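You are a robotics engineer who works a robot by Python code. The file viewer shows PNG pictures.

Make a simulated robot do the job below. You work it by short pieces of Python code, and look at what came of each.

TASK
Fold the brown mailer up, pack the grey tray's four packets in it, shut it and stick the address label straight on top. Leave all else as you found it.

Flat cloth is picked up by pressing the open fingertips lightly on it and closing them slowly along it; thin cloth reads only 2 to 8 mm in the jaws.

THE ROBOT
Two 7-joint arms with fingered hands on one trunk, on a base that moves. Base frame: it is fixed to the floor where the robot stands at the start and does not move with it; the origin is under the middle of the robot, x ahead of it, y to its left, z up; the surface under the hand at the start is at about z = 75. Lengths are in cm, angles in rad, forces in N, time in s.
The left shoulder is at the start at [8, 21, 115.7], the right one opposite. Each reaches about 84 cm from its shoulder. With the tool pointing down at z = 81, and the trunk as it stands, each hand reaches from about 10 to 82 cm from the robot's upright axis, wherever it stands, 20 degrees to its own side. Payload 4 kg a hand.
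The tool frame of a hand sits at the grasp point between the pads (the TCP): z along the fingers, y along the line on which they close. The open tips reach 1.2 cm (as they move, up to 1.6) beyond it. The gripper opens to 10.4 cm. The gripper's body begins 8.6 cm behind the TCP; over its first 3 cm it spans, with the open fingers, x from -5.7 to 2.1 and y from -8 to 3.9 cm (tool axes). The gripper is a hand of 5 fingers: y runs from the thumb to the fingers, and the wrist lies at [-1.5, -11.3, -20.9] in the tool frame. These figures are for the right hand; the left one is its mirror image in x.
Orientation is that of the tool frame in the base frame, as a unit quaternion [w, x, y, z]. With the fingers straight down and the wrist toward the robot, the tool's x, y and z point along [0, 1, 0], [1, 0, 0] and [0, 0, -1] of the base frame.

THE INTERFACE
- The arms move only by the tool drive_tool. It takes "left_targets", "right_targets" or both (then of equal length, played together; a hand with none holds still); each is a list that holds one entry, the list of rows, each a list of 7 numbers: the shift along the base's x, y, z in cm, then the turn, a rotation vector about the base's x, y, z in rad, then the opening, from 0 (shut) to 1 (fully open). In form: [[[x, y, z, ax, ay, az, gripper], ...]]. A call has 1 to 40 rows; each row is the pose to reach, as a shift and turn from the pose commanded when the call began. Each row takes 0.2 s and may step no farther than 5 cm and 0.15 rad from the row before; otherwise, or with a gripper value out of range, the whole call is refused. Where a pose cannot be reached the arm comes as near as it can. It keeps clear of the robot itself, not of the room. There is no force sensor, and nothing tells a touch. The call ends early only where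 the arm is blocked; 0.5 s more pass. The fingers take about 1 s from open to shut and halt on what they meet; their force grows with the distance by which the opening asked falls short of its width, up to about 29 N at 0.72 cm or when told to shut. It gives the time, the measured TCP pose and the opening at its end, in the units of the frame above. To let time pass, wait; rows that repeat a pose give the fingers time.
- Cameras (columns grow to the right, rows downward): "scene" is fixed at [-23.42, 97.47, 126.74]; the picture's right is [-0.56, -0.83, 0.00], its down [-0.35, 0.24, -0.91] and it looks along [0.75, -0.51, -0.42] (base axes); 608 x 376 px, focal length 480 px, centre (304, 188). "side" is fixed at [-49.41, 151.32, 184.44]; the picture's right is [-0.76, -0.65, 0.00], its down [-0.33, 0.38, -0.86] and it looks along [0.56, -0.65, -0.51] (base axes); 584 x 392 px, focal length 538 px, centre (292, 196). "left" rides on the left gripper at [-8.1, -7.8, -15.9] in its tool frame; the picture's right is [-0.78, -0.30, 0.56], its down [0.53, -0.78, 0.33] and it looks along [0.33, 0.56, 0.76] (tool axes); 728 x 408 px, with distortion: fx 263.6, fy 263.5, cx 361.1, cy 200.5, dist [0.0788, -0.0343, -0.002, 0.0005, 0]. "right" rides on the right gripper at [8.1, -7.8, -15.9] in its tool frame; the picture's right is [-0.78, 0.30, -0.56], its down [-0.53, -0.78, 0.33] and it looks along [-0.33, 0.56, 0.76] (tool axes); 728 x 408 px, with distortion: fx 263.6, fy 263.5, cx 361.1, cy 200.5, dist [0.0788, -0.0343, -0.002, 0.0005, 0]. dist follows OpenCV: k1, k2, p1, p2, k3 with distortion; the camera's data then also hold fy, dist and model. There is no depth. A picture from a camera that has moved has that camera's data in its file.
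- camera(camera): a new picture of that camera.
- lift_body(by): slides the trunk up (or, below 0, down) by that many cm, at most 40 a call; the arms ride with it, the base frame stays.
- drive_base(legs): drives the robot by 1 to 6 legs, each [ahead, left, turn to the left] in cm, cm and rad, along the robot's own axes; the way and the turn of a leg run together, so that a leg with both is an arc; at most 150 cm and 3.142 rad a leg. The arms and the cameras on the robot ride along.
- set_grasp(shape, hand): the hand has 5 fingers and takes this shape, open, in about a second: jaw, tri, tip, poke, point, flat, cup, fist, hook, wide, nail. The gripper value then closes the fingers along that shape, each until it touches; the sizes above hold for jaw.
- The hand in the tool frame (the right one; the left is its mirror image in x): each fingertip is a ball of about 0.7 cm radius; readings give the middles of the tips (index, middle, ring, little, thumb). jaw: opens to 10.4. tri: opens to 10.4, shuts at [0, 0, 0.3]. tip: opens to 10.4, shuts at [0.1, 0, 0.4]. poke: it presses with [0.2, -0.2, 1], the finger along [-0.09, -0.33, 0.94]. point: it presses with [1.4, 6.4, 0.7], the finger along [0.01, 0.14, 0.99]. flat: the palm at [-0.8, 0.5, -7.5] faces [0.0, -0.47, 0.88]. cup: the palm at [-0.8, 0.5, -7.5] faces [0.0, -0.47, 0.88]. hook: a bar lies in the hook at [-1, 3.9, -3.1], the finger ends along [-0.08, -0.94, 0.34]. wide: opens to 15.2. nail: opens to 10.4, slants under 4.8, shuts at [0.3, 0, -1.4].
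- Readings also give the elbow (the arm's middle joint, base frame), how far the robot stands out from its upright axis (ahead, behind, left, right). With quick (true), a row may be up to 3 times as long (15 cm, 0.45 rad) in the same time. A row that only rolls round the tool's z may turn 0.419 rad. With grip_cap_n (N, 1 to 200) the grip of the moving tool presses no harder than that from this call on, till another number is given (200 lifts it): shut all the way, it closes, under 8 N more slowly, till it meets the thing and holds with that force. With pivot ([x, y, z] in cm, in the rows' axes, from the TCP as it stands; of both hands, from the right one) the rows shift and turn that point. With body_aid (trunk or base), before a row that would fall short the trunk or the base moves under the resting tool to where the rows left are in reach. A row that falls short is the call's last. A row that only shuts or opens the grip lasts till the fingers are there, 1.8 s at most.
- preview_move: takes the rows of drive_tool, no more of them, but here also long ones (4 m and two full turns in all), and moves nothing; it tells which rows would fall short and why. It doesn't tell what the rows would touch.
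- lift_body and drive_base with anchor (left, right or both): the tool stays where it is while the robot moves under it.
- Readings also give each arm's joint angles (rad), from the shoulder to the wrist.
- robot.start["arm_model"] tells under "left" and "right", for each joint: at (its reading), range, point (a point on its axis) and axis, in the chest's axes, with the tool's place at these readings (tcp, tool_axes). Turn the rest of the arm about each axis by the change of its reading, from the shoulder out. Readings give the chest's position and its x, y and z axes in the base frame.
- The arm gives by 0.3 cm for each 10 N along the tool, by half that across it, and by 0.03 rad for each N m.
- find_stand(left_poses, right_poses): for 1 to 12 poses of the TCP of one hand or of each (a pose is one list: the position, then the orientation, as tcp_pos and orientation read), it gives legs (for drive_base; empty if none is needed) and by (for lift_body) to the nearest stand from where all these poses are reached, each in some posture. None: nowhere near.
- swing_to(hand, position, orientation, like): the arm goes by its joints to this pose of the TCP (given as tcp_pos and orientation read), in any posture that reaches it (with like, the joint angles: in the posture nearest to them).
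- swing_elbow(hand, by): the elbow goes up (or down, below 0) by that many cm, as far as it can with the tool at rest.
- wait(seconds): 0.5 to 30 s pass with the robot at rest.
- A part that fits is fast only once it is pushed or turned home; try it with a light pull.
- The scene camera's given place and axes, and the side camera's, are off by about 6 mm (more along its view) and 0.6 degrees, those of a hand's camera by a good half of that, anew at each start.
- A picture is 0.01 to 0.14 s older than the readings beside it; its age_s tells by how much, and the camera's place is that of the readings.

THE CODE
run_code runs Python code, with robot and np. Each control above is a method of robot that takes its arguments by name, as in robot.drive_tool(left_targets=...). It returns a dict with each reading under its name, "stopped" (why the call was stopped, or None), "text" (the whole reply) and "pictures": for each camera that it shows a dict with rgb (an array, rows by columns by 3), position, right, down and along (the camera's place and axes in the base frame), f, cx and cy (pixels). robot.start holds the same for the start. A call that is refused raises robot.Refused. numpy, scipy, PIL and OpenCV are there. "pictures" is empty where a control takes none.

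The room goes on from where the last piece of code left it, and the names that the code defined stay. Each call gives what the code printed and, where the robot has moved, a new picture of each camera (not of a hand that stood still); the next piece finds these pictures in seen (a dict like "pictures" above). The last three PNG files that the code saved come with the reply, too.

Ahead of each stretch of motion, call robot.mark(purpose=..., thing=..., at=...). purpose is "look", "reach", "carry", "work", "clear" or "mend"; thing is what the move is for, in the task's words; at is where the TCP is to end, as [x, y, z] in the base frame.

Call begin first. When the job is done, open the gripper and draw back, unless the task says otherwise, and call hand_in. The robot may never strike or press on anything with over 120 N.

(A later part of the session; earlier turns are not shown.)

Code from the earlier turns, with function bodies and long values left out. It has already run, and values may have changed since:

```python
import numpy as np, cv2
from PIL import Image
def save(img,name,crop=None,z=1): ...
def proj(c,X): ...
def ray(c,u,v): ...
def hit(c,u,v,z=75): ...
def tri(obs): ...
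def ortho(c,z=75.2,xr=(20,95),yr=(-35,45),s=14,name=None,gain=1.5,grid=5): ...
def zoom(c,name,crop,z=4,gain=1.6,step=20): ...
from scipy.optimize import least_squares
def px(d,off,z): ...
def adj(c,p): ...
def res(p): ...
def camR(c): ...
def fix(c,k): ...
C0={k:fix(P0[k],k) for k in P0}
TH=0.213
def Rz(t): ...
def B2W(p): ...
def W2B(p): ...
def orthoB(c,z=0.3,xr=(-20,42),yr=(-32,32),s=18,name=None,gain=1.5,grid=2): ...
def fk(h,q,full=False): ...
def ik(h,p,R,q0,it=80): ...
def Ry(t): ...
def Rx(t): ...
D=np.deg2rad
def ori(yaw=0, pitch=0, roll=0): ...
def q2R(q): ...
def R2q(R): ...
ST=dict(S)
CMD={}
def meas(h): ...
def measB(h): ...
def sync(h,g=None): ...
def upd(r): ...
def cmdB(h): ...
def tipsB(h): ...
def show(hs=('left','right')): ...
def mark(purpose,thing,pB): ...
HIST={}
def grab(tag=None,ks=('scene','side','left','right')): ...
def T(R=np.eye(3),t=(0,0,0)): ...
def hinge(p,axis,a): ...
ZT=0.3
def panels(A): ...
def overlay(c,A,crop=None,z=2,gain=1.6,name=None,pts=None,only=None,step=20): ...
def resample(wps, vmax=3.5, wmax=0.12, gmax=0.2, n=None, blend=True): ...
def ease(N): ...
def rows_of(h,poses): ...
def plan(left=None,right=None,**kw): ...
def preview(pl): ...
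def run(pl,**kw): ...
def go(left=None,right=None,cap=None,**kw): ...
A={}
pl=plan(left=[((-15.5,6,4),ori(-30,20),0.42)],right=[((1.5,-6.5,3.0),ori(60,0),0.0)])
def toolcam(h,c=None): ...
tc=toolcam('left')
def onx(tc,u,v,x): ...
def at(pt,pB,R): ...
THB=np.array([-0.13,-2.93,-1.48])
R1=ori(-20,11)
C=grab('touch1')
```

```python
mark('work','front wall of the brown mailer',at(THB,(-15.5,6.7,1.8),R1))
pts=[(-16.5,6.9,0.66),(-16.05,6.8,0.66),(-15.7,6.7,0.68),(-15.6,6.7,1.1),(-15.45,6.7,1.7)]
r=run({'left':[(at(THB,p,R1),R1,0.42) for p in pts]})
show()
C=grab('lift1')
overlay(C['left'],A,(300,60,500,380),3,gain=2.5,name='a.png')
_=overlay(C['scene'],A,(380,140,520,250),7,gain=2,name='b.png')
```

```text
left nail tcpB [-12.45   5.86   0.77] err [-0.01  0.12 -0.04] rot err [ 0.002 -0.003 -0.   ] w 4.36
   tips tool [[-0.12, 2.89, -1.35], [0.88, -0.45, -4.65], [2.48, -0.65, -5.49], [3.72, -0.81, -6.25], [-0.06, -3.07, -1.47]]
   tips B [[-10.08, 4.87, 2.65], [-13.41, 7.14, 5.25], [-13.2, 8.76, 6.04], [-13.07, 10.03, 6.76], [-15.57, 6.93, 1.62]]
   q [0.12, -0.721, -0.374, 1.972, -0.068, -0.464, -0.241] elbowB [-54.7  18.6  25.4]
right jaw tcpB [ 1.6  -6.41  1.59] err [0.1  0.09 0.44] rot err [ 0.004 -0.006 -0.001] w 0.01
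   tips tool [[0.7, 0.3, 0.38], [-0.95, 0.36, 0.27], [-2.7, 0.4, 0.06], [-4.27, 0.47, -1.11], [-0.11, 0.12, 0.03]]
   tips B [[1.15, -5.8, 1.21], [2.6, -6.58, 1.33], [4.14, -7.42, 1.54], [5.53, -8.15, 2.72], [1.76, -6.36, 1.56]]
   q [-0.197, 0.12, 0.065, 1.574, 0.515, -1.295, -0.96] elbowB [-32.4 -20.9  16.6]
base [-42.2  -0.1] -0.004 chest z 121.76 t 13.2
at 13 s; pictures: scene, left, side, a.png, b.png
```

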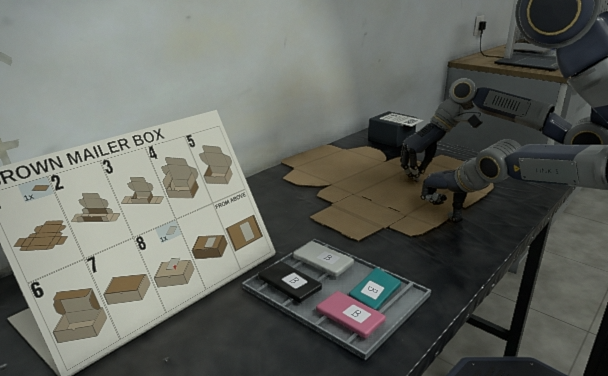

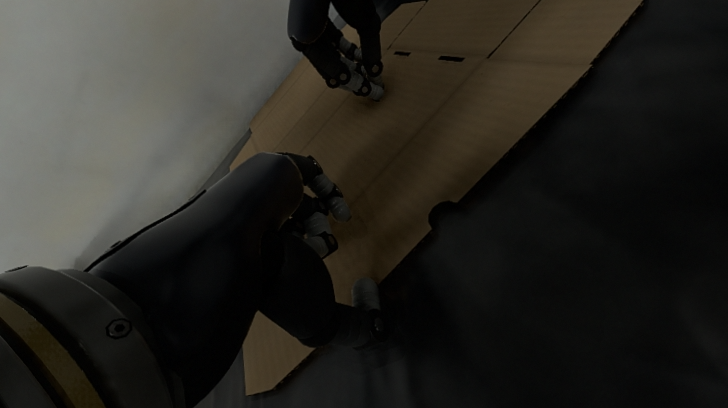

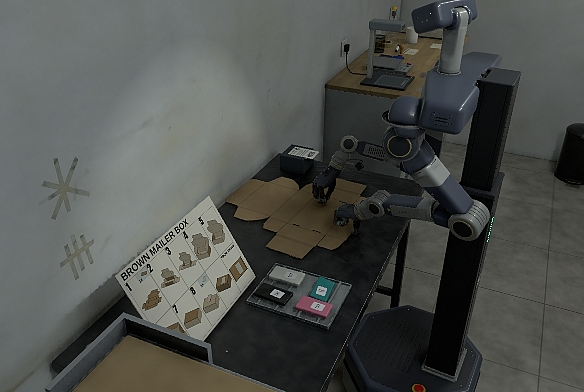

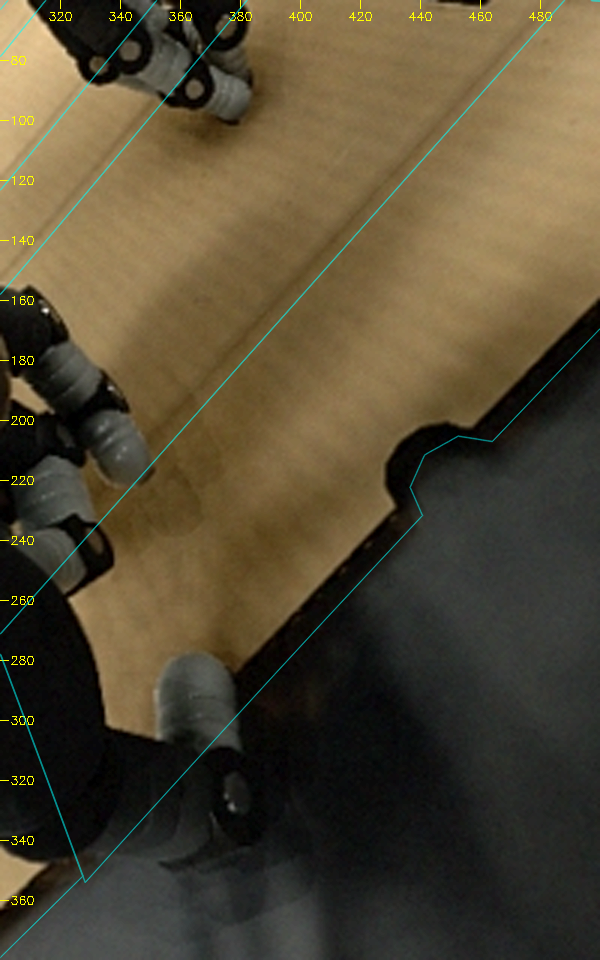

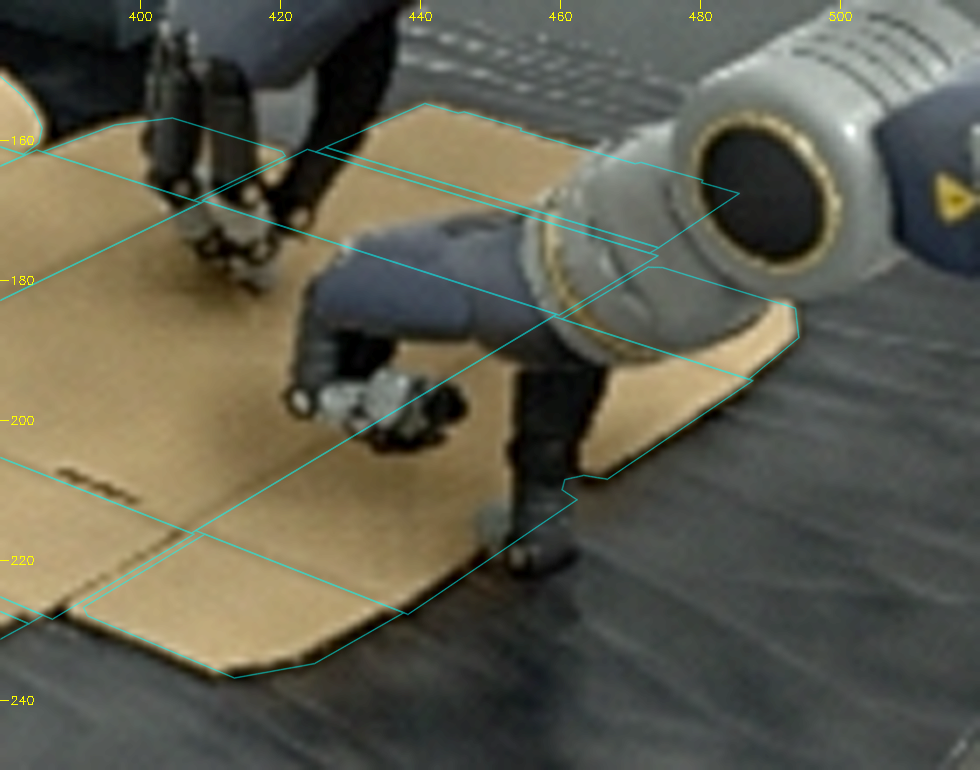

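```python
from scipy.ndimage import map_coordinates, gaussian_filter
def card(c):
    im=c['rgb'].astype(float); return gaussian_filter(np.clip(im[...,0]-im[...,2]-4,0,None),0.5)
def faces(A,c):
    out={}; cp=W2B(c['position'])
    for n,(p,M) in panels(A).items():
        nrm=M[:3,2]
        out[n]=p if (cp-p[0])@nrm>0 else p-nrm*ZT
    return out
def edge_obs(c,A,rng=4,only=None,ds=0.8):
    Fc=faces(A,c); H,W=c['rgb'].shape[:2]; m=np.zeros((H*2,W*2),np.uint8); cd=card(c)
    for n,p in Fc.items():
        q=np.vstack([np.linspace(a,b,8) for a,b in zip(p,np.roll(p,-1,0))]); uv=proj(c,B2W(q)); uv=uv[uv[:,0]>-5000]
        if len(uv)>2: cv2.fillPoly(m,[np.round(uv*2).astype(np.int32)],1)
    ob=[]; ss=np.arange(-rng-2,rng+2.01,0.25)
    for n,p in Fc.items():
        if only and n not in only: continue
        for i in range(len(p)):
            a,b=p[i],p[(i+1)%len(p)]; k=int(np.linalg.norm(b-a)/ds)
            for t in (np.arange(k)+.5)/max(k,1):
                X=a+(b-a)*t; uv,uv2=proj(c,B2W([X,X+(b-a)*0.01]))
                if not(rng+4<uv[0]<W-rng-4 and rng+4<uv[1]<H-rng-4): continue
                d=uv2-uv; d/=np.linalg.norm(d); nr=np.array([-d[1],d[0]])
                g=lambda s:m[int((uv[1]+s*nr[1])*2),int((uv[0]+s*nr[0])*2)]
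                if g(2) and g(-2) or not(g(2) or g(-2)): continue
                if g(2): nr=-nr
                if g(3.9) : continue
                pr=map_coordinates(cd,[uv[1]-.5+ss*nr[1],uv[0]-.5+ss*nr[0]],order=1)
                hi=pr[:4].mean(); lo=pr[-4:].mean()
                if hi<8 or lo>0.3*hi: continue
                j=np.argmax(pr<(hi+lo)/2)
                if j==0: continue
                s=ss[j-1]+0.25*(pr[j-1]-(hi+lo)/2)/(pr[j-1]-pr[j])
                ob.append((n,i,t,uv+s*nr,nr))
    return ob
def edge_res(c,A,ob):
    if not ob: return np.zeros(0)
    Fc=faces(A,c)
    X=np.array([Fc[n][i]*(1-t)+Fc[n][(i+1)%len(Fc[n])]*t for n,i,t,_,_ in ob])
    return ((proj(c,B2W(X))-np.array([o[3] for o in ob]))*np.array([o[4] for o in ob])).sum(1)
def fit(Cs,A,keys,ks=('scene','side','left','right'),rngs=(8,4,2.5),only=None):
    A=dict(A)
    for rng in rngs:
        ob={k:edge_obs(Cs[k],A,rng*(1 if k in('left','right') else 0.6),only) for k in ks}
        x0=np.array([A.get(k,0.) for k in keys],float)
        def f(x):
            B=dict(A); B.update(zip(keys,x)); return np.r_[np.concatenate([edge_res(Cs[k],B,ob[k]) for k in ks]),0.02*(x-x0)]
        s=least_squares(f,x0,loss='cauchy',f_scale=0.7); A.update(zip(keys,np.round(s.x,2)))
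    print({k:float(A[k]) for k in keys},{k:(len(ob[k]),round(float(np.median(np.abs(edge_res(Cs[k],A,ob[k])))),2) if ob[k] else None) for k in ks})
    return A
HIST['start']=C0
for tag in('start','stand','hover1','touch1','lift1'):
    for k in('scene','side','left','right'):
        print(tag,k,end=' '); fit(HIST[tag],{},['dx','dy','yaw']+(['dz'] if k in('left','right') else []),ks=(k,))
```

```text
start scene {'dx': -0.09, 'dy': 0.1, 'yaw': 0.07} {'scene': (210, 0.25)}
start side {'dx': -0.01, 'dy': -0.0, 'yaw': 0.17} {'side': (216, 0.15)}
start left {'dx': -0.02, 'dy': 0.01, 'yaw': 0.05, 'dz': 0.01} {'left': (172, 0.24)}
start right {'dx': -0.08, 'dy': -0.02, 'yaw': 0.19, 'dz': -0.03} {'right': (79, 0.18)}
stand scene {'dx': -0.13, 'dy': 0.13, 'yaw': -0.01} {'scene': (216, 0.2)}
stand side {'dx': -0.02, 'dy': 0.01, 'yaw': 0.13} {'side': (206, 0.14)}
stand left {'dx': -0.14, 'dy': 0.26, 'yaw': -0.04, 'dz': -0.05} {'left': (128, 0.24)}
stand right {'dx': -0.25, 'dy': -0.08, 'yaw': 0.14, 'dz': -0.02} {'right': (133, 0.19)}
hover1 scene {'dx': -0.11, 'dy': 0.14, 'yaw': -0.02} {'scene': (190, 0.23)}
hover1 side {'dx': 0.01, 'dy': -0.0, 'yaw': 0.19} {'side': (214, 0.16)}
hover1 left {'dx': 0.14, 'dy': -0.01, 'yaw': -0.19, 'dz': 0.17} {'left': (126, 0.23)}
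hover1 right {'dx': -0.05, 'dy': -0.12, 'yaw': 0.07, 'dz': -0.05} {'right': (86, 0.31)}
touch1 scene {'dx': -0.12, 'dy': 0.14, 'yaw': -0.04} {'scene': (193, 0.21)}
touch1 side {'dx': -0.01, 'dy': 0.01, 'yaw': 0.15} {'side': (206, 0.16)}
touch1 left {'dx': 0.04, 'dy': 0.19, 'yaw': -0.21, 'dz': 0.13} {'left': (99, 0.2)}
touch1 right {'dx': 0.02, 'dy': -0.29, 'yaw': -0.01, 'dz': -0.14} {'right': (76, 0.27)}
lift1 scene {'dx': 0.23, 'dy': 0.1, 'yaw': -0.8} {'scene': (200, 0.23)}
lift1 side {'dx': 0.28, 'dy': -0.0, 'yaw': -0.72} {'side': (201, 0.21)}
lift1 left {'dx': 0.46, 'dy': 0.06, 'yaw': -1.28, 'dz': 0.22} {'left': (91, 0.14)}
lift1 right {'dx': 0.17, 'dy': -0.34, 'yaw': -0.97, 'dz': -0.03} {'right': (75, 0.26)}
at 13 s; pictures: none, as the robot has not moved
```

```python
a=zoom(HIST['start']['left'],None,(370,305,420,370),12,gain=3,step=10)
b=zoom(HIST['start']['right'],None,(305,305,355,370),12,gain=2,step=10)
Image.fromarray(np.hstack([a,b])).save('a.png')
a=zoom(HIST['touch1']['left'],None,(335,50,385,100),14,gain=3.5,step=10)
b=zoom(HIST['hover1']['left'],None,(335,98,385,148),14,gain=3.5,step=10)
Image.fromarray(np.hstack([a,b])).save('b.png')
a=zoom(HIST['touch1']['right'],None,(115,0,215,80),8,gain=3,step=10)
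b=zoom(HIST['lift1']['right'],None,(115,0,215,80),8,gain=3,step=10)
Image.fromarray(np.hstack([a,b])).save('c.png')
```

```text
at 13 s; pictures: a.png, b.png, c.png
```

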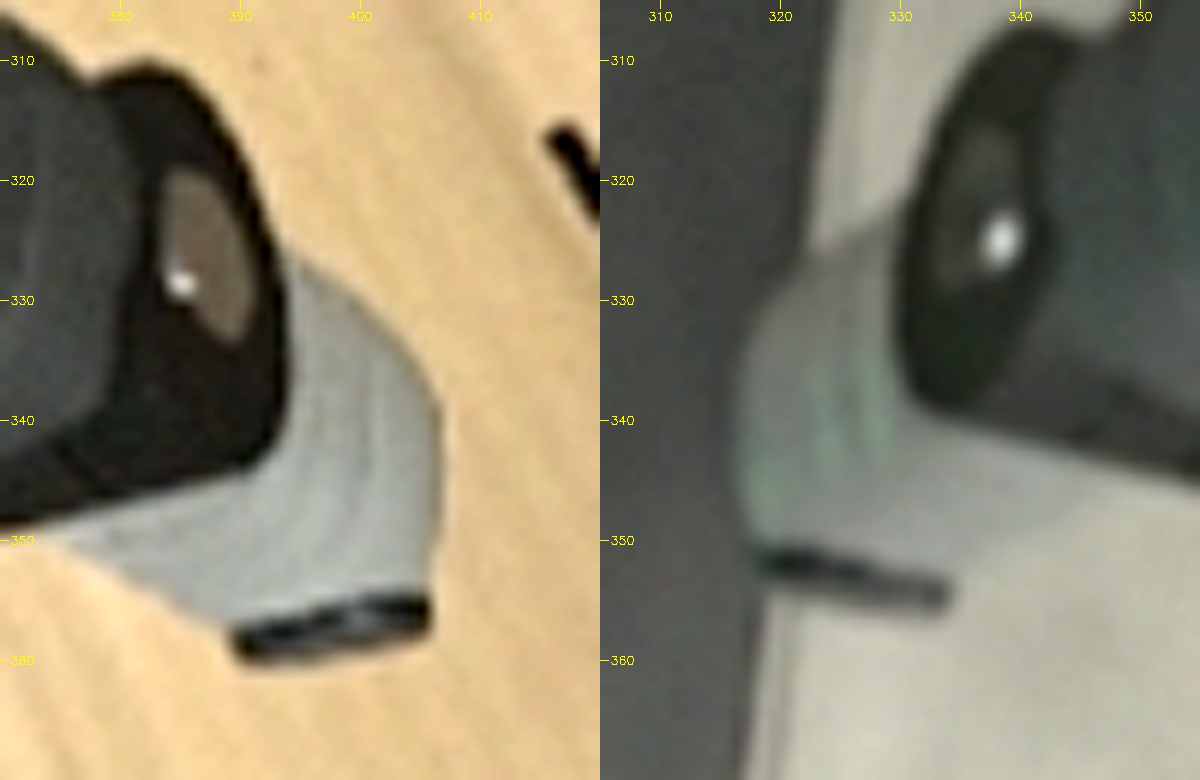

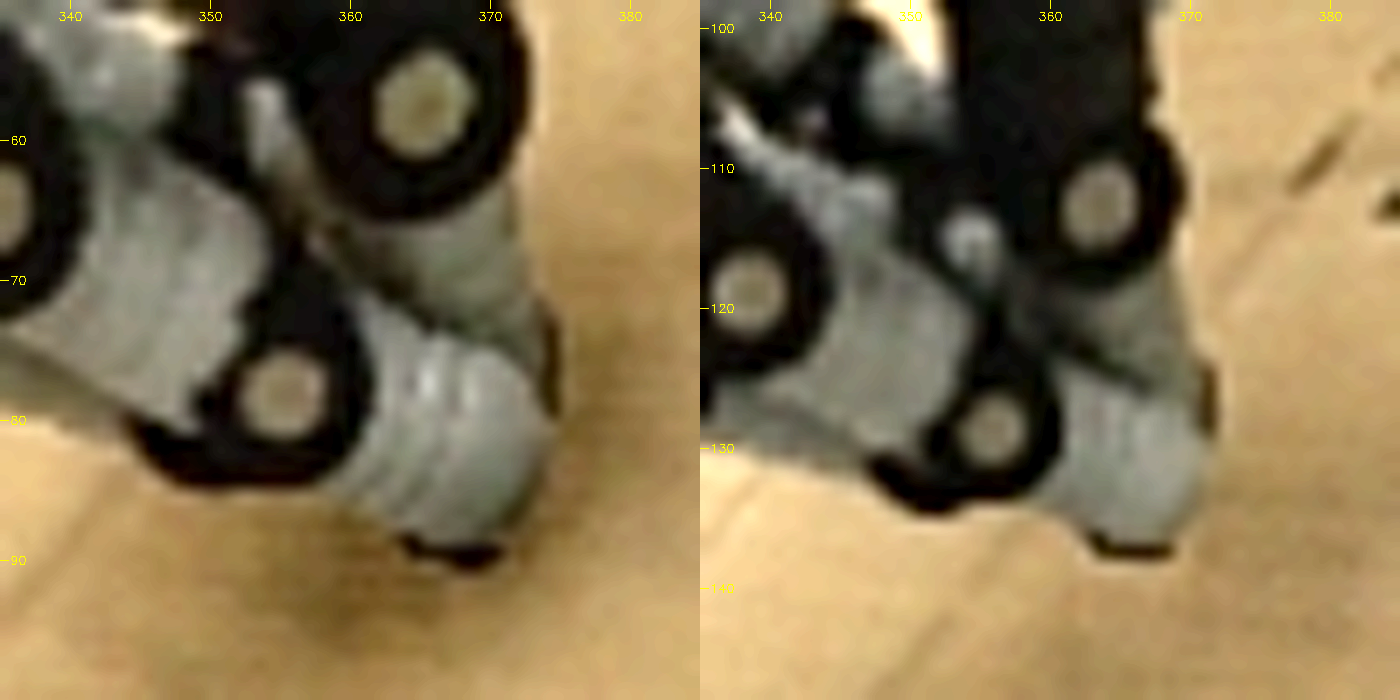

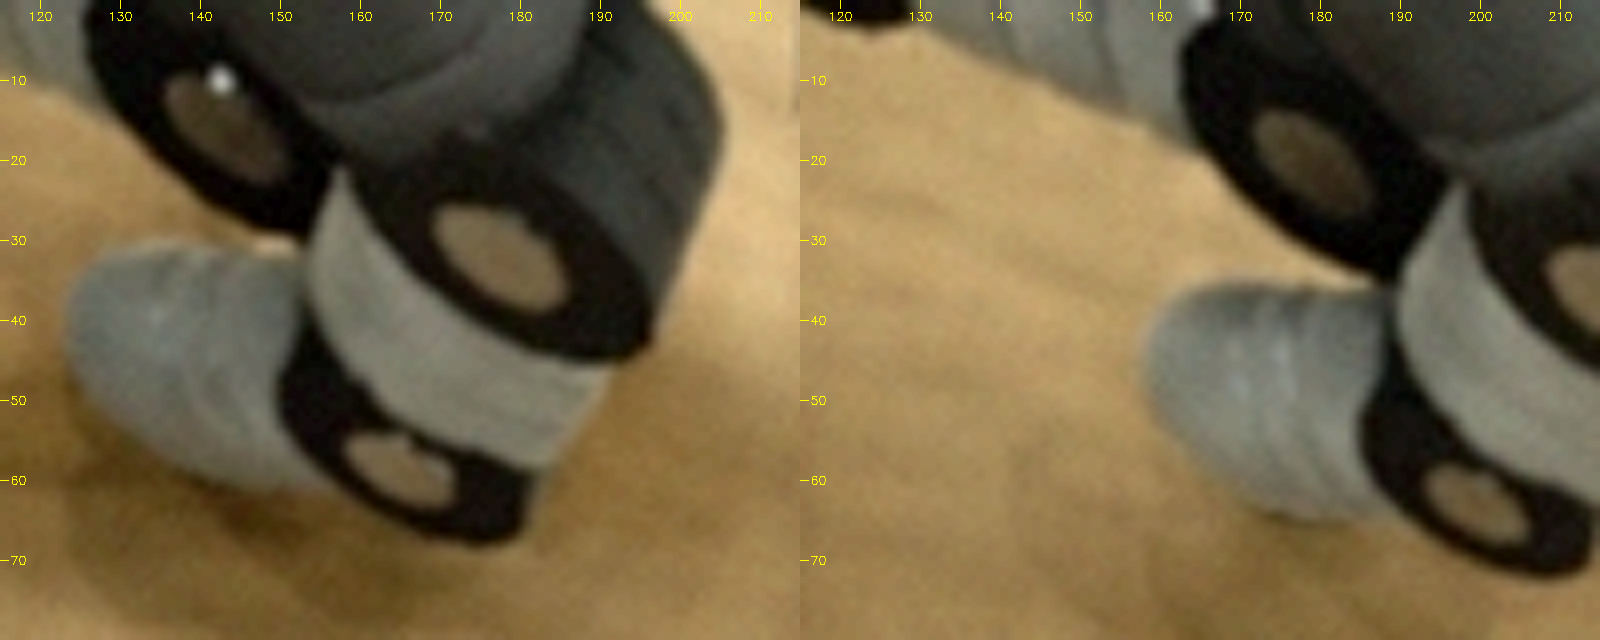

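```python
A={'dx':0.3,'dy':0.0,'yaw':-0.85}
R2=ori(-30,4)
mark('mend','front wall of the brown mailer',at(THB,(-15.25,6.7,0.62),R2))
Rm=ori(-25,8)
L=[(at(THB,(-16.1,7.1,1.5),Rm),Rm,0.42),(at(THB,(-16.2,7.2,0.9),R2),R2,0.42)]+[(at(THB,p,R2),R2,0.42) for p in [(-16.1,7.1,0.62),(-15.8,7.0,0.6),(-15.5,6.85,0.6),(-15.25,6.7,0.6)]]
Rr=[((1.5,-6.5,z),ori(60,0),0.0) for z in (1.0,0.9,0.9,0.9,0.9,0.9)]
r=run({'left':L,'right':Rr}); show()
C=grab('slide2')
A=fit(C,A,['dx','dy','yaw'],ks=('scene','side'))
_=overlay(C['left'],A,(320,180,480,380),5,gain=3,name='a.png')
```

```text
left nail tcpB [-12.9    5.45  -0.46] err [-0.34  0.15  0.21] rot err [ 0.     0.006 -0.002] w 4.43
   tips tool [[-0.12, 2.89, -1.35], [0.88, -0.45, -4.65], [2.48, -0.65, -5.49], [3.72, -0.81, -6.25], [-0.09, -3.08, -1.49]]
   tips B [[-10.54, 3.95, 1.07], [-13.1, 6.6, 4.15], [-12.52, 8.11, 4.97], [-12.07, 9.29, 5.71], [-15.68, 6.97, 0.83]]
   q [-0.042, -0.572, -0.284, 1.962, 0.059, -0.723, -0.328] elbowB [-51.5  22.   22.7]
right jaw tcpB [ 1.58 -6.43  1.47] err [0.08 0.07 0.57] rot err [ 0.005 -0.01  -0.001] w 0.01
   tips tool [[0.7, 0.3, 0.38], [-0.95, 0.36, 0.27], [-2.7, 0.4, 0.06], [-4.27, 0.47, -1.11], [-0.11, 0.12, 0.03]]
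   tips B [[1.12, -5.82, 1.09], [2.58, -6.59, 1.21], [4.11, -7.43, 1.43], [5.5, -8.16, 2.61], [1.73, -6.38, 1.44]]
   q [-0.197, 0.12, 0.065, 1.569, 0.515, -1.286, -0.962] elbowB [-32.4 -20.9  16.6]
base [-42.2  -0.1] -0.004 chest z 121.7 t 14.6
{'dx': 0.2, 'dy': 0.1, 'yaw': -0.84} {'scene': (205, 0.27), 'side': (195, 0.2)}
at 15 s; pictures: scene, left, side, a.png
```

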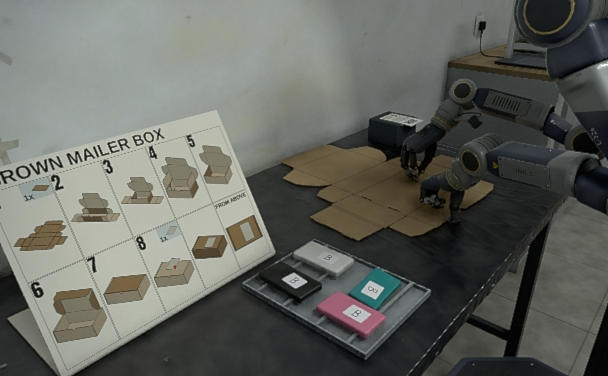

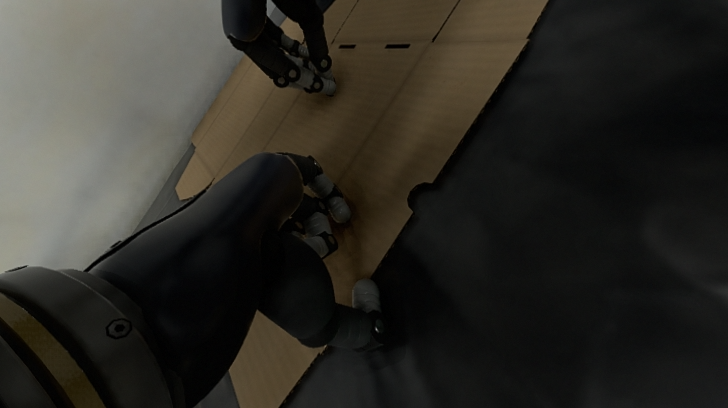

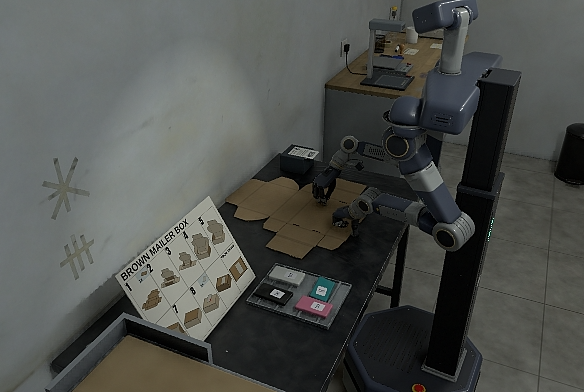

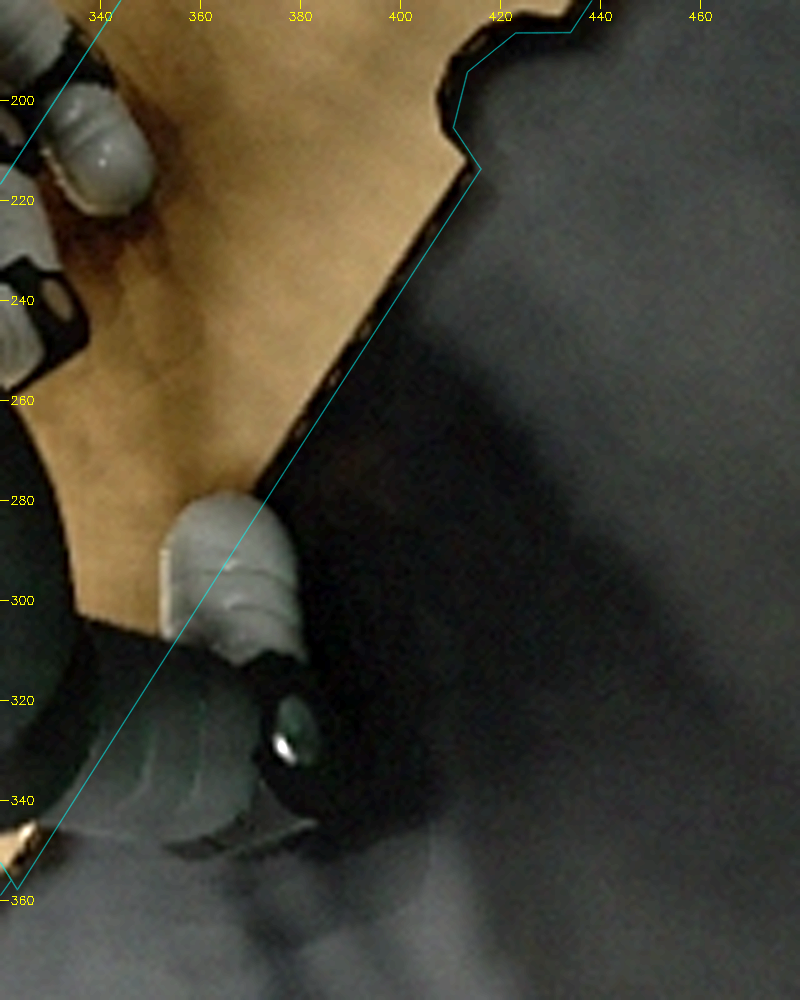

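```python
L=[]
for th in (2,4,7,11,15):
    p=(-7.3-7.75*np.cos(D(th))-0.2,6.7,0.15+7.75*np.sin(D(th))+0.5); L.append((at(THB,p,R2),R2,0.42))
mark('work','front wall of the brown mailer',L[-1][0])
r=run({'left':L}); show()
C=grab('lift2')
A=fit(C,A,['dx','dy','yaw','F'],ks=('scene','side'))
overlay(C['left'],A,(300,100,500,380),4,gain=3,name='a.png')
_=overlay(C['scene'],A,(380,140,520,250),7,gain=2,name='b.png')
```

```text
left nail tcpB [-12.38   5.31   1.29] err [-0.08  0.01 -0.09] rot err [-0.001 -0.001 -0.002] w 4.34
   tips tool [[-0.12, 2.89, -1.35], [0.88, -0.45, -4.65], [2.48, -0.65, -5.49], [3.72, -0.81, -6.25], [-0.06, -2.84, -1.56]]
   tips B [[-10.03, 3.81, 2.84], [-12.61, 6.46, 5.9], [-12.03, 7.97, 6.72], [-11.6, 9.16, 7.47], [-14.95, 6.73, 2.64]]
   q [-0.033, -0.565, -0.302, 2.014, 0.042, -0.777, -0.311] elbowB [-51.5  21.9  22.4]
right jaw tcpB [ 1.59 -6.4   1.5 ] err [0.09 0.1  0.6 ] rot err [ 0.006 -0.011  0.001] w 0.01
   tips tool [[0.7, 0.3, 0.38], [-0.95, 0.36, 0.27], [-2.7, 0.4, 0.06], [-4.27, 0.47, -1.11], [-0.11, 0.12, 0.03]]
   tips B [[1.14, -5.79, 1.12], [2.6, -6.56, 1.24], [4.13, -7.4, 1.46], [5.52, -8.13, 2.64], [1.75, -6.35, 1.47]]
   q [-0.197, 0.12, 0.063, 1.571, 0.517, -1.288, -0.96] elbowB [-32.4 -20.9  16.6]
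base [-42.2  -0.1] -0.004 chest z 121.59 t 15.9
{'dx': 0.38, 'dy': 0.08, 'yaw': -1.5, 'F': 0.43} {'scene': (205, 0.27), 'side': (202, 0.17)}
at 16 s; pictures: scene, left, side, a.png, b.png
```

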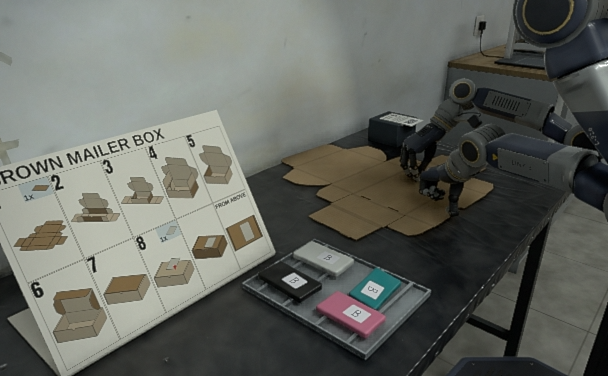

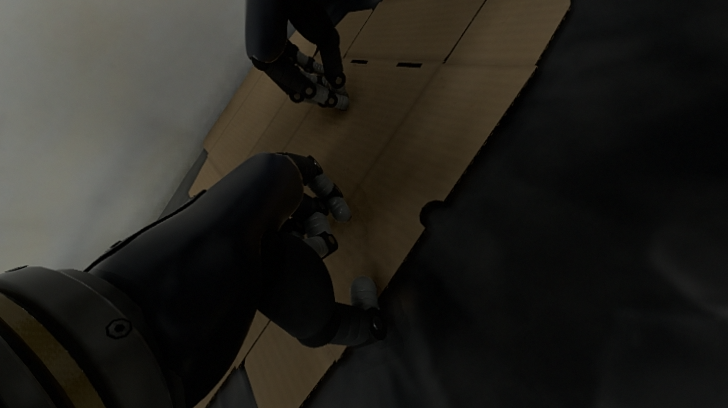

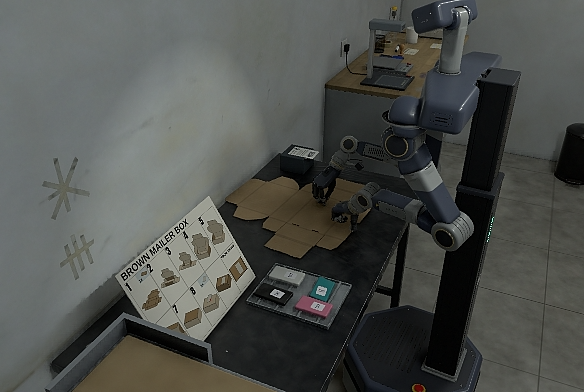

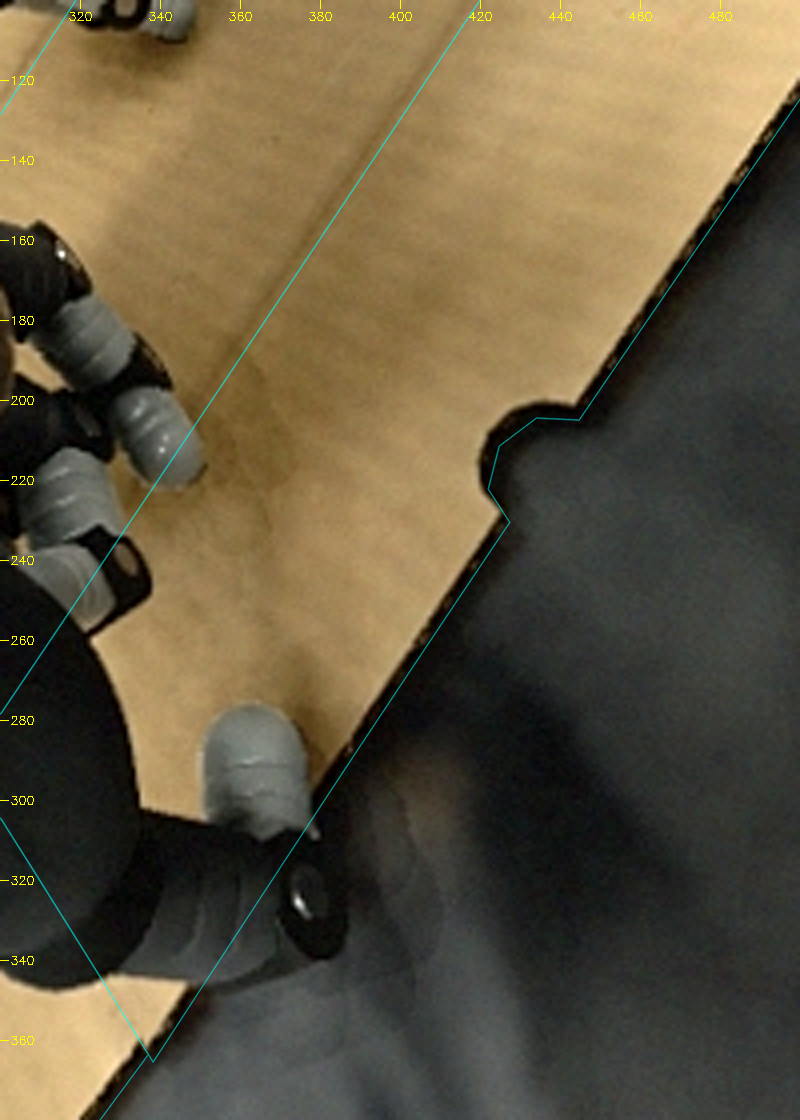

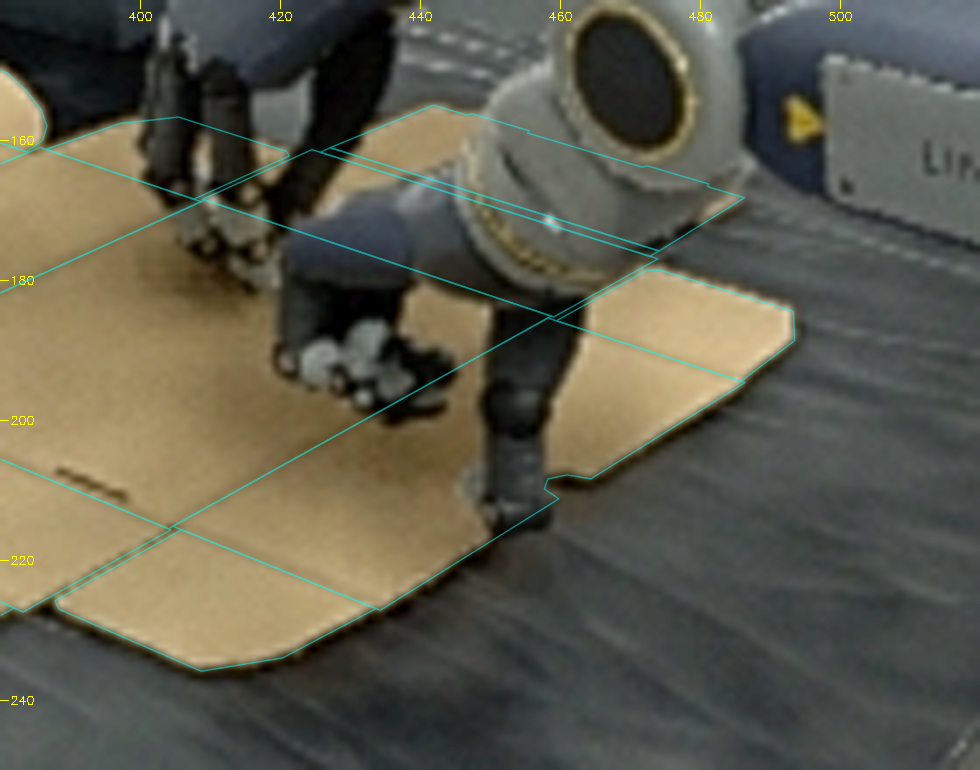

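```python
c=HIST['start']['right']
for uv in [(340,199),(355,203),(370,207)]: print('wall foot',np.round(W2B(hit(c,*uv,0)),1))
zoom(HIST['start']['right'],'a.png',(300,150,420,260),6,gain=1.5)
a=orthoB(HIST['stand']['left'],z=0,xr=(26,44),yr=(-24,30),s=22,gain=2.2)
b=orthoB(HIST['stand']['right'],z=0,xr=(26,44),yr=(-24,30),s=22,gain=1.8)
d=orthoB(C['scene'],z=0,xr=(26,44),yr=(-24,30),s=22,gain=1.8)
Image.fromarray(np.vstack([a,b,d])).save('b.png')
a=orthoB(HIST['start']['side'],z=0,xr=(-40,-14),yr=(-46,60),s=13,gain=2.5)
b=orthoB(HIST['start']['scene'],z=0,xr=(-40,-14),yr=(-46,60),s=13,gain=2.5)
d=orthoB(HIST['start']['right'],z=0,xr=(-40,-14),yr=(-46,60),s=13,gain=2.5)
Image.fromarray(np.vstack([a,b,d])).save('c.png')
```

```text
wall foot [ 43.1 -76.5 -75. ]
wall foot [ 44.4 -85.7 -75. ]
wall foot [ 45.9 -95.5 -75. ]
at 16 s; pictures: a.png, b.png, c.png
```

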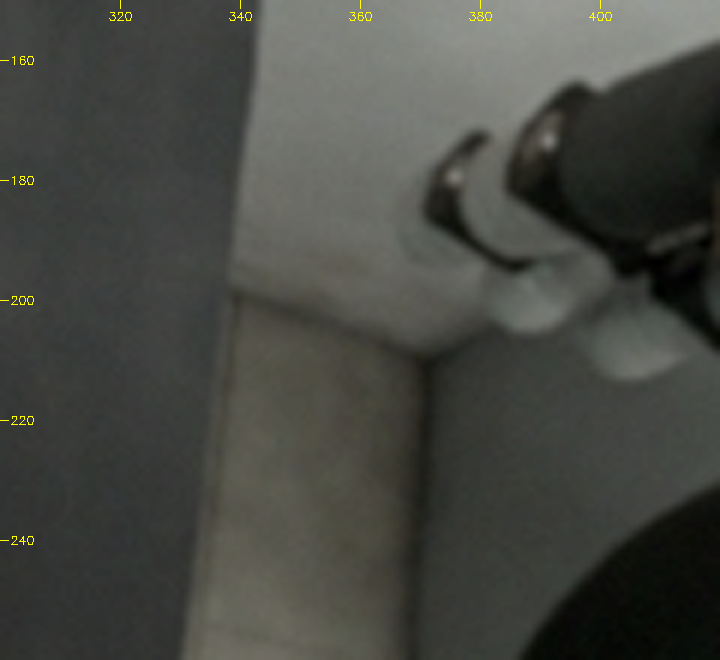

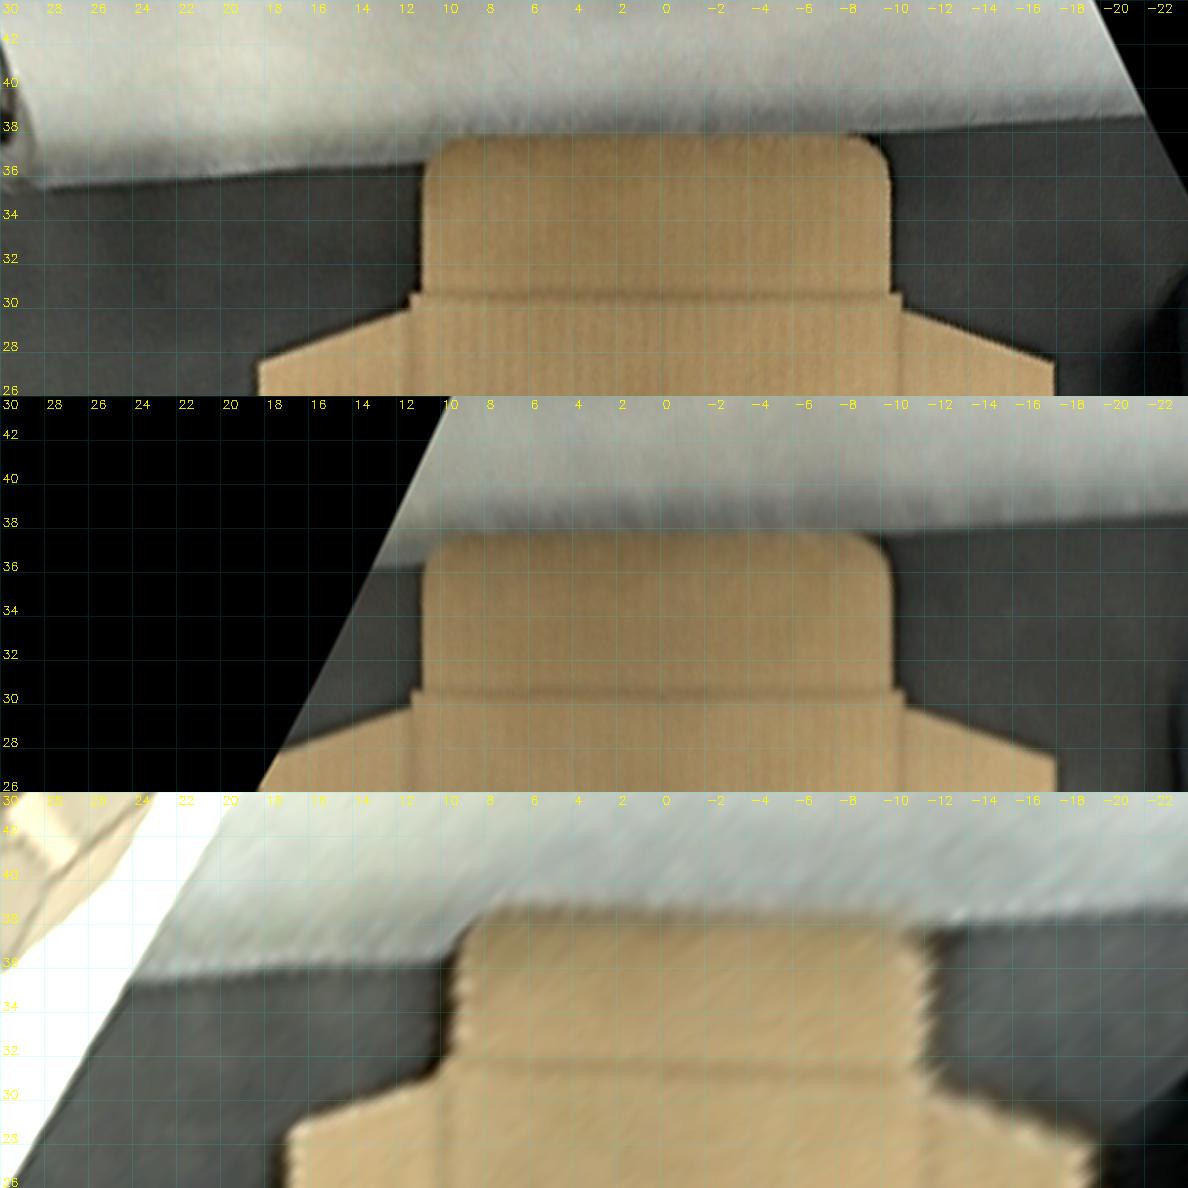

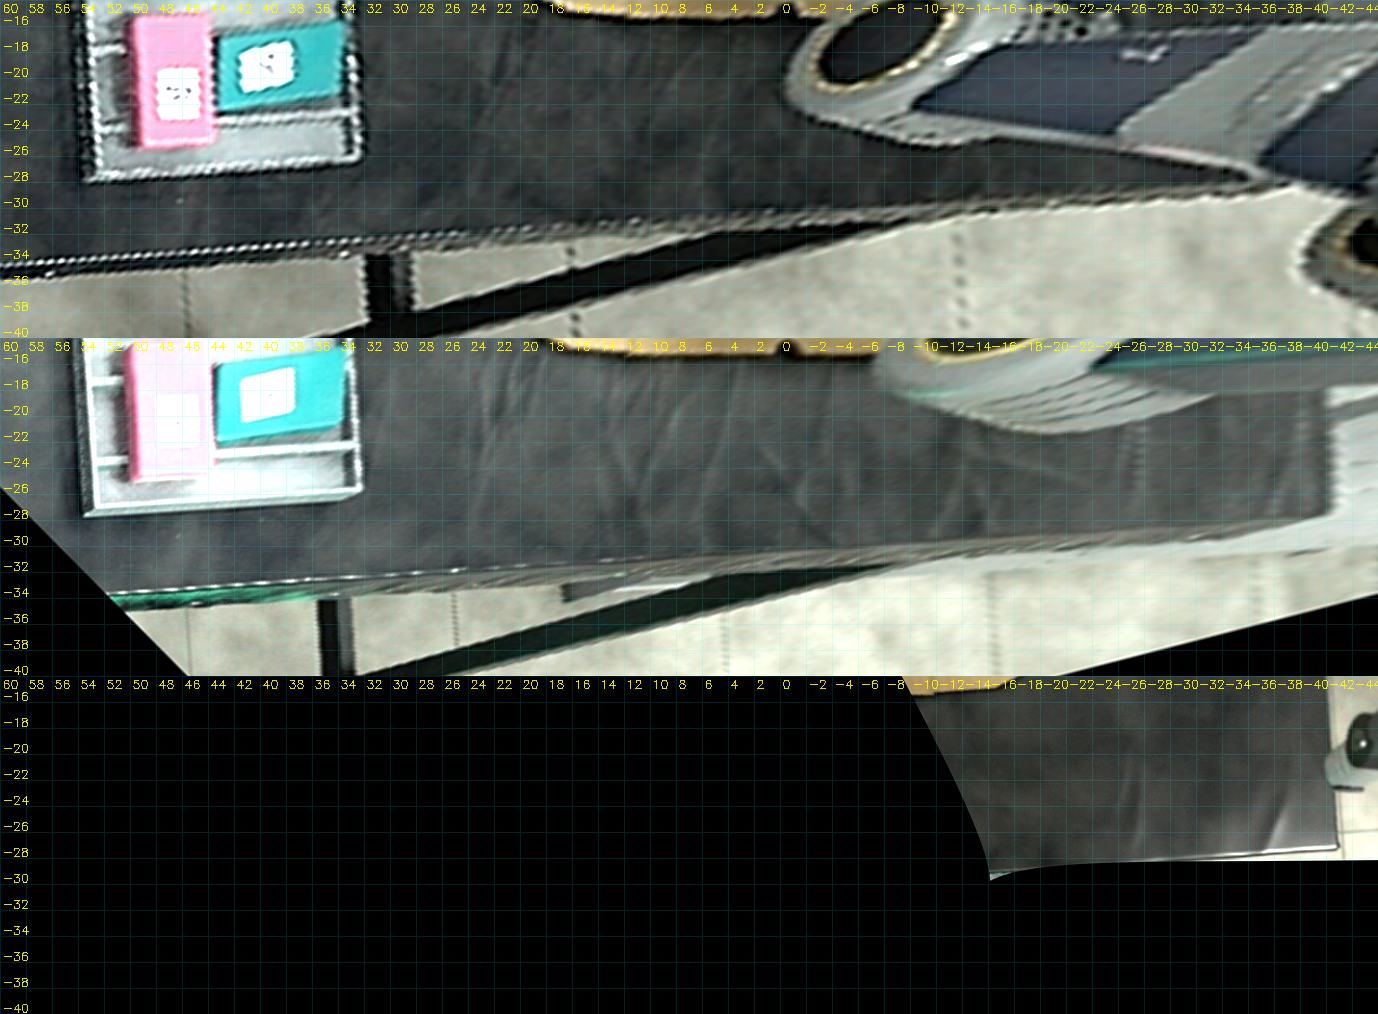

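```python
Rh=ori(85,1)
mark('reach','floor of the brown mailer',(1.2,-4.8,0.95))
pl={'right':[((1.5,-6.4,2.1),ori(63,0),0.0),((1.45,-6.1,2.5),ori(68,0),0.25),((1.4,-5.7,2.6),ori(74,0),0.5),((1.3,-5.3,2.6),ori(80,1),0.75),((1.2,-4.9,2.4),ori(84,1),0.95),((1.2,-4.8,2.0),Rh,1.0),((1.2,-4.8,1.5),Rh,1.0),((1.2,-4.8,0.95),Rh,1.0)]}
r=preview(pl)
if 'every row' in r['text']:
    r=run(pl); show(['right'])
```

```text
every row is in reach
right fingertips at the last pose, as now bent (base frame): [[55.3, 9.7, 75.6], [56.9, 10.0, 75.7], [58.6, 10.2, 75.9], [60.2, 10.5, 77.2], [56.1, 9.7, 76.0]]
right jaw tcpB [ 1.28 -4.69  1.34] err [0.08 0.11 0.39] rot err [ 0.006 -0.002  0.002] w 9.54
   tips tool [[0.49, 5.87, 0.18], [-1.12, 5.99, 0.29], [-2.78, 5.85, -0.02], [-4.26, 5.56, -1.77], [-0.01, -5.92, 0.12]]
   tips B [[1.29, 1.21, 1.3], [2.9, 1.19, 1.2], [4.54, 0.9, 1.5], [5.99, 0.45, 3.25], [0.79, -10.58, 1.08]]
   q [-0.159, 0.269, 0.035, 1.391, 0.646, -1.51, -1.353] elbowB [-27.9 -20.4  17.4]
base [-42.2  -0.1] -0.004 chest z 121.6 t 18.0
at 18 s; pictures: scene, right, side
```

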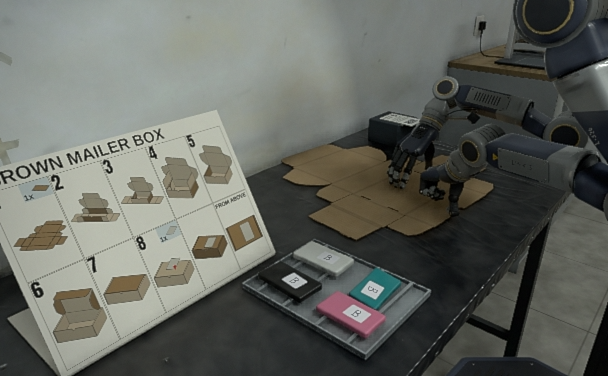

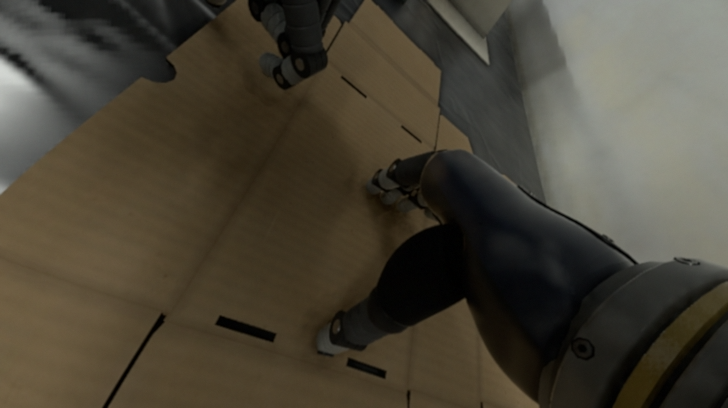

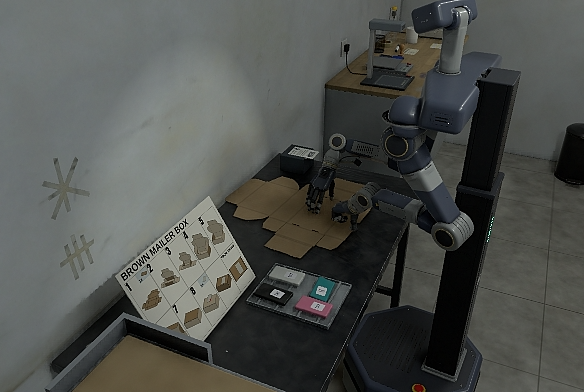

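```python
def baseB():
    x,y,hd=ST['robot x, y, heading']; return W2B([x,y,75])[:2],hd-TH
def drive_to(pB,hdB,**kw):
    x,y,hd=ST['robot x, y, heading']; tgt=B2W([pB[0],pB[1],0]); d=Rz(-hd)@(tgt-[x,y,75]); dth=hdB+TH-hd
    v=Rz(-dth/2)@d*((dth/2)/np.sin(dth/2) if abs(dth)>1e-6 else 1)
    r=upd(robot.drive_base(legs=[[float(v[0]),float(v[1]),float(dth)]],**kw))
    if not kw.get('anchor'):
        x2,y2,h2=ST['robot x, y, heading']; R=Rz(h2-hd)
        for h in CMD: CMD[h]=[R@(CMD[h][0]-[x,y,0])+[x2,y2,0],R@CMD[h][1],CMD[h][2]]
    return r
mark('work','brown mailer, slid to the table edge',(-24.5,-7.7,1.3))
r=drive_to((-52.2,-2.7),D(1.7)); show()
C=grab('drag1')
A.update(dx=-9.7,dy=-1.1,yaw=0.4,F=0)
A=fit(C,A,['dx','dy','yaw'],ks=('scene','side'))
```

```text
left nail tcpB [-22.54   3.79   1.29] err [-0.61  0.03 -0.09] rot err [-0.001 -0.003 -0.006] w 4.39
   tips tool [[-0.12, 2.89, -1.35], [0.88, -0.45, -4.65], [2.48, -0.65, -5.49], [3.72, -0.81, -6.25], [-0.06, -2.84, -1.56]]
   tips B [[-20.14, 2.37, 2.85], [-22.82, 4.94, 5.9], [-22.3, 6.47, 6.72], [-21.9, 7.67, 7.47], [-25.17, 5.12, 2.64]]
   q [-0.033, -0.565, -0.304, 2.014, 0.042, -0.775, -0.311] elbowB [-62.3  18.8  22.2]
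right jaw tcpB [-8.9  -5.86  1.26] err [-0.86 -0.06  0.31] rot err [ 0.008 -0.003  0.001] w 10.13
   tips tool [[0.49, 5.87, 0.18], [-1.11, 5.88, 0.41], [-2.79, 6.04, 0.02], [-4.3, 5.65, -1.97], [-0.06, -5.92, 0.21]]
   tips B [[-9.12, 0.03, 1.23], [-7.52, -0.03, 1.0], [-5.83, 0.04, 1.4], [-4.35, -0.47, 3.39], [-9.12, -11.77, 0.9]]
   q [-0.161, 0.269, 0.035, 1.393, 0.648, -1.513, -1.354] elbowB [-37.1 -22.7  17.3]
base [-51.6  -2.8] 0.036 chest z 121.71 t 19.8
{'dx': -12.38, 'dy': 0.03, 'yaw': 1.79} {'scene': (27, 0.55), 'side': (28, 0.41)}
at 20 s; pictures: scene, right, left, side
```

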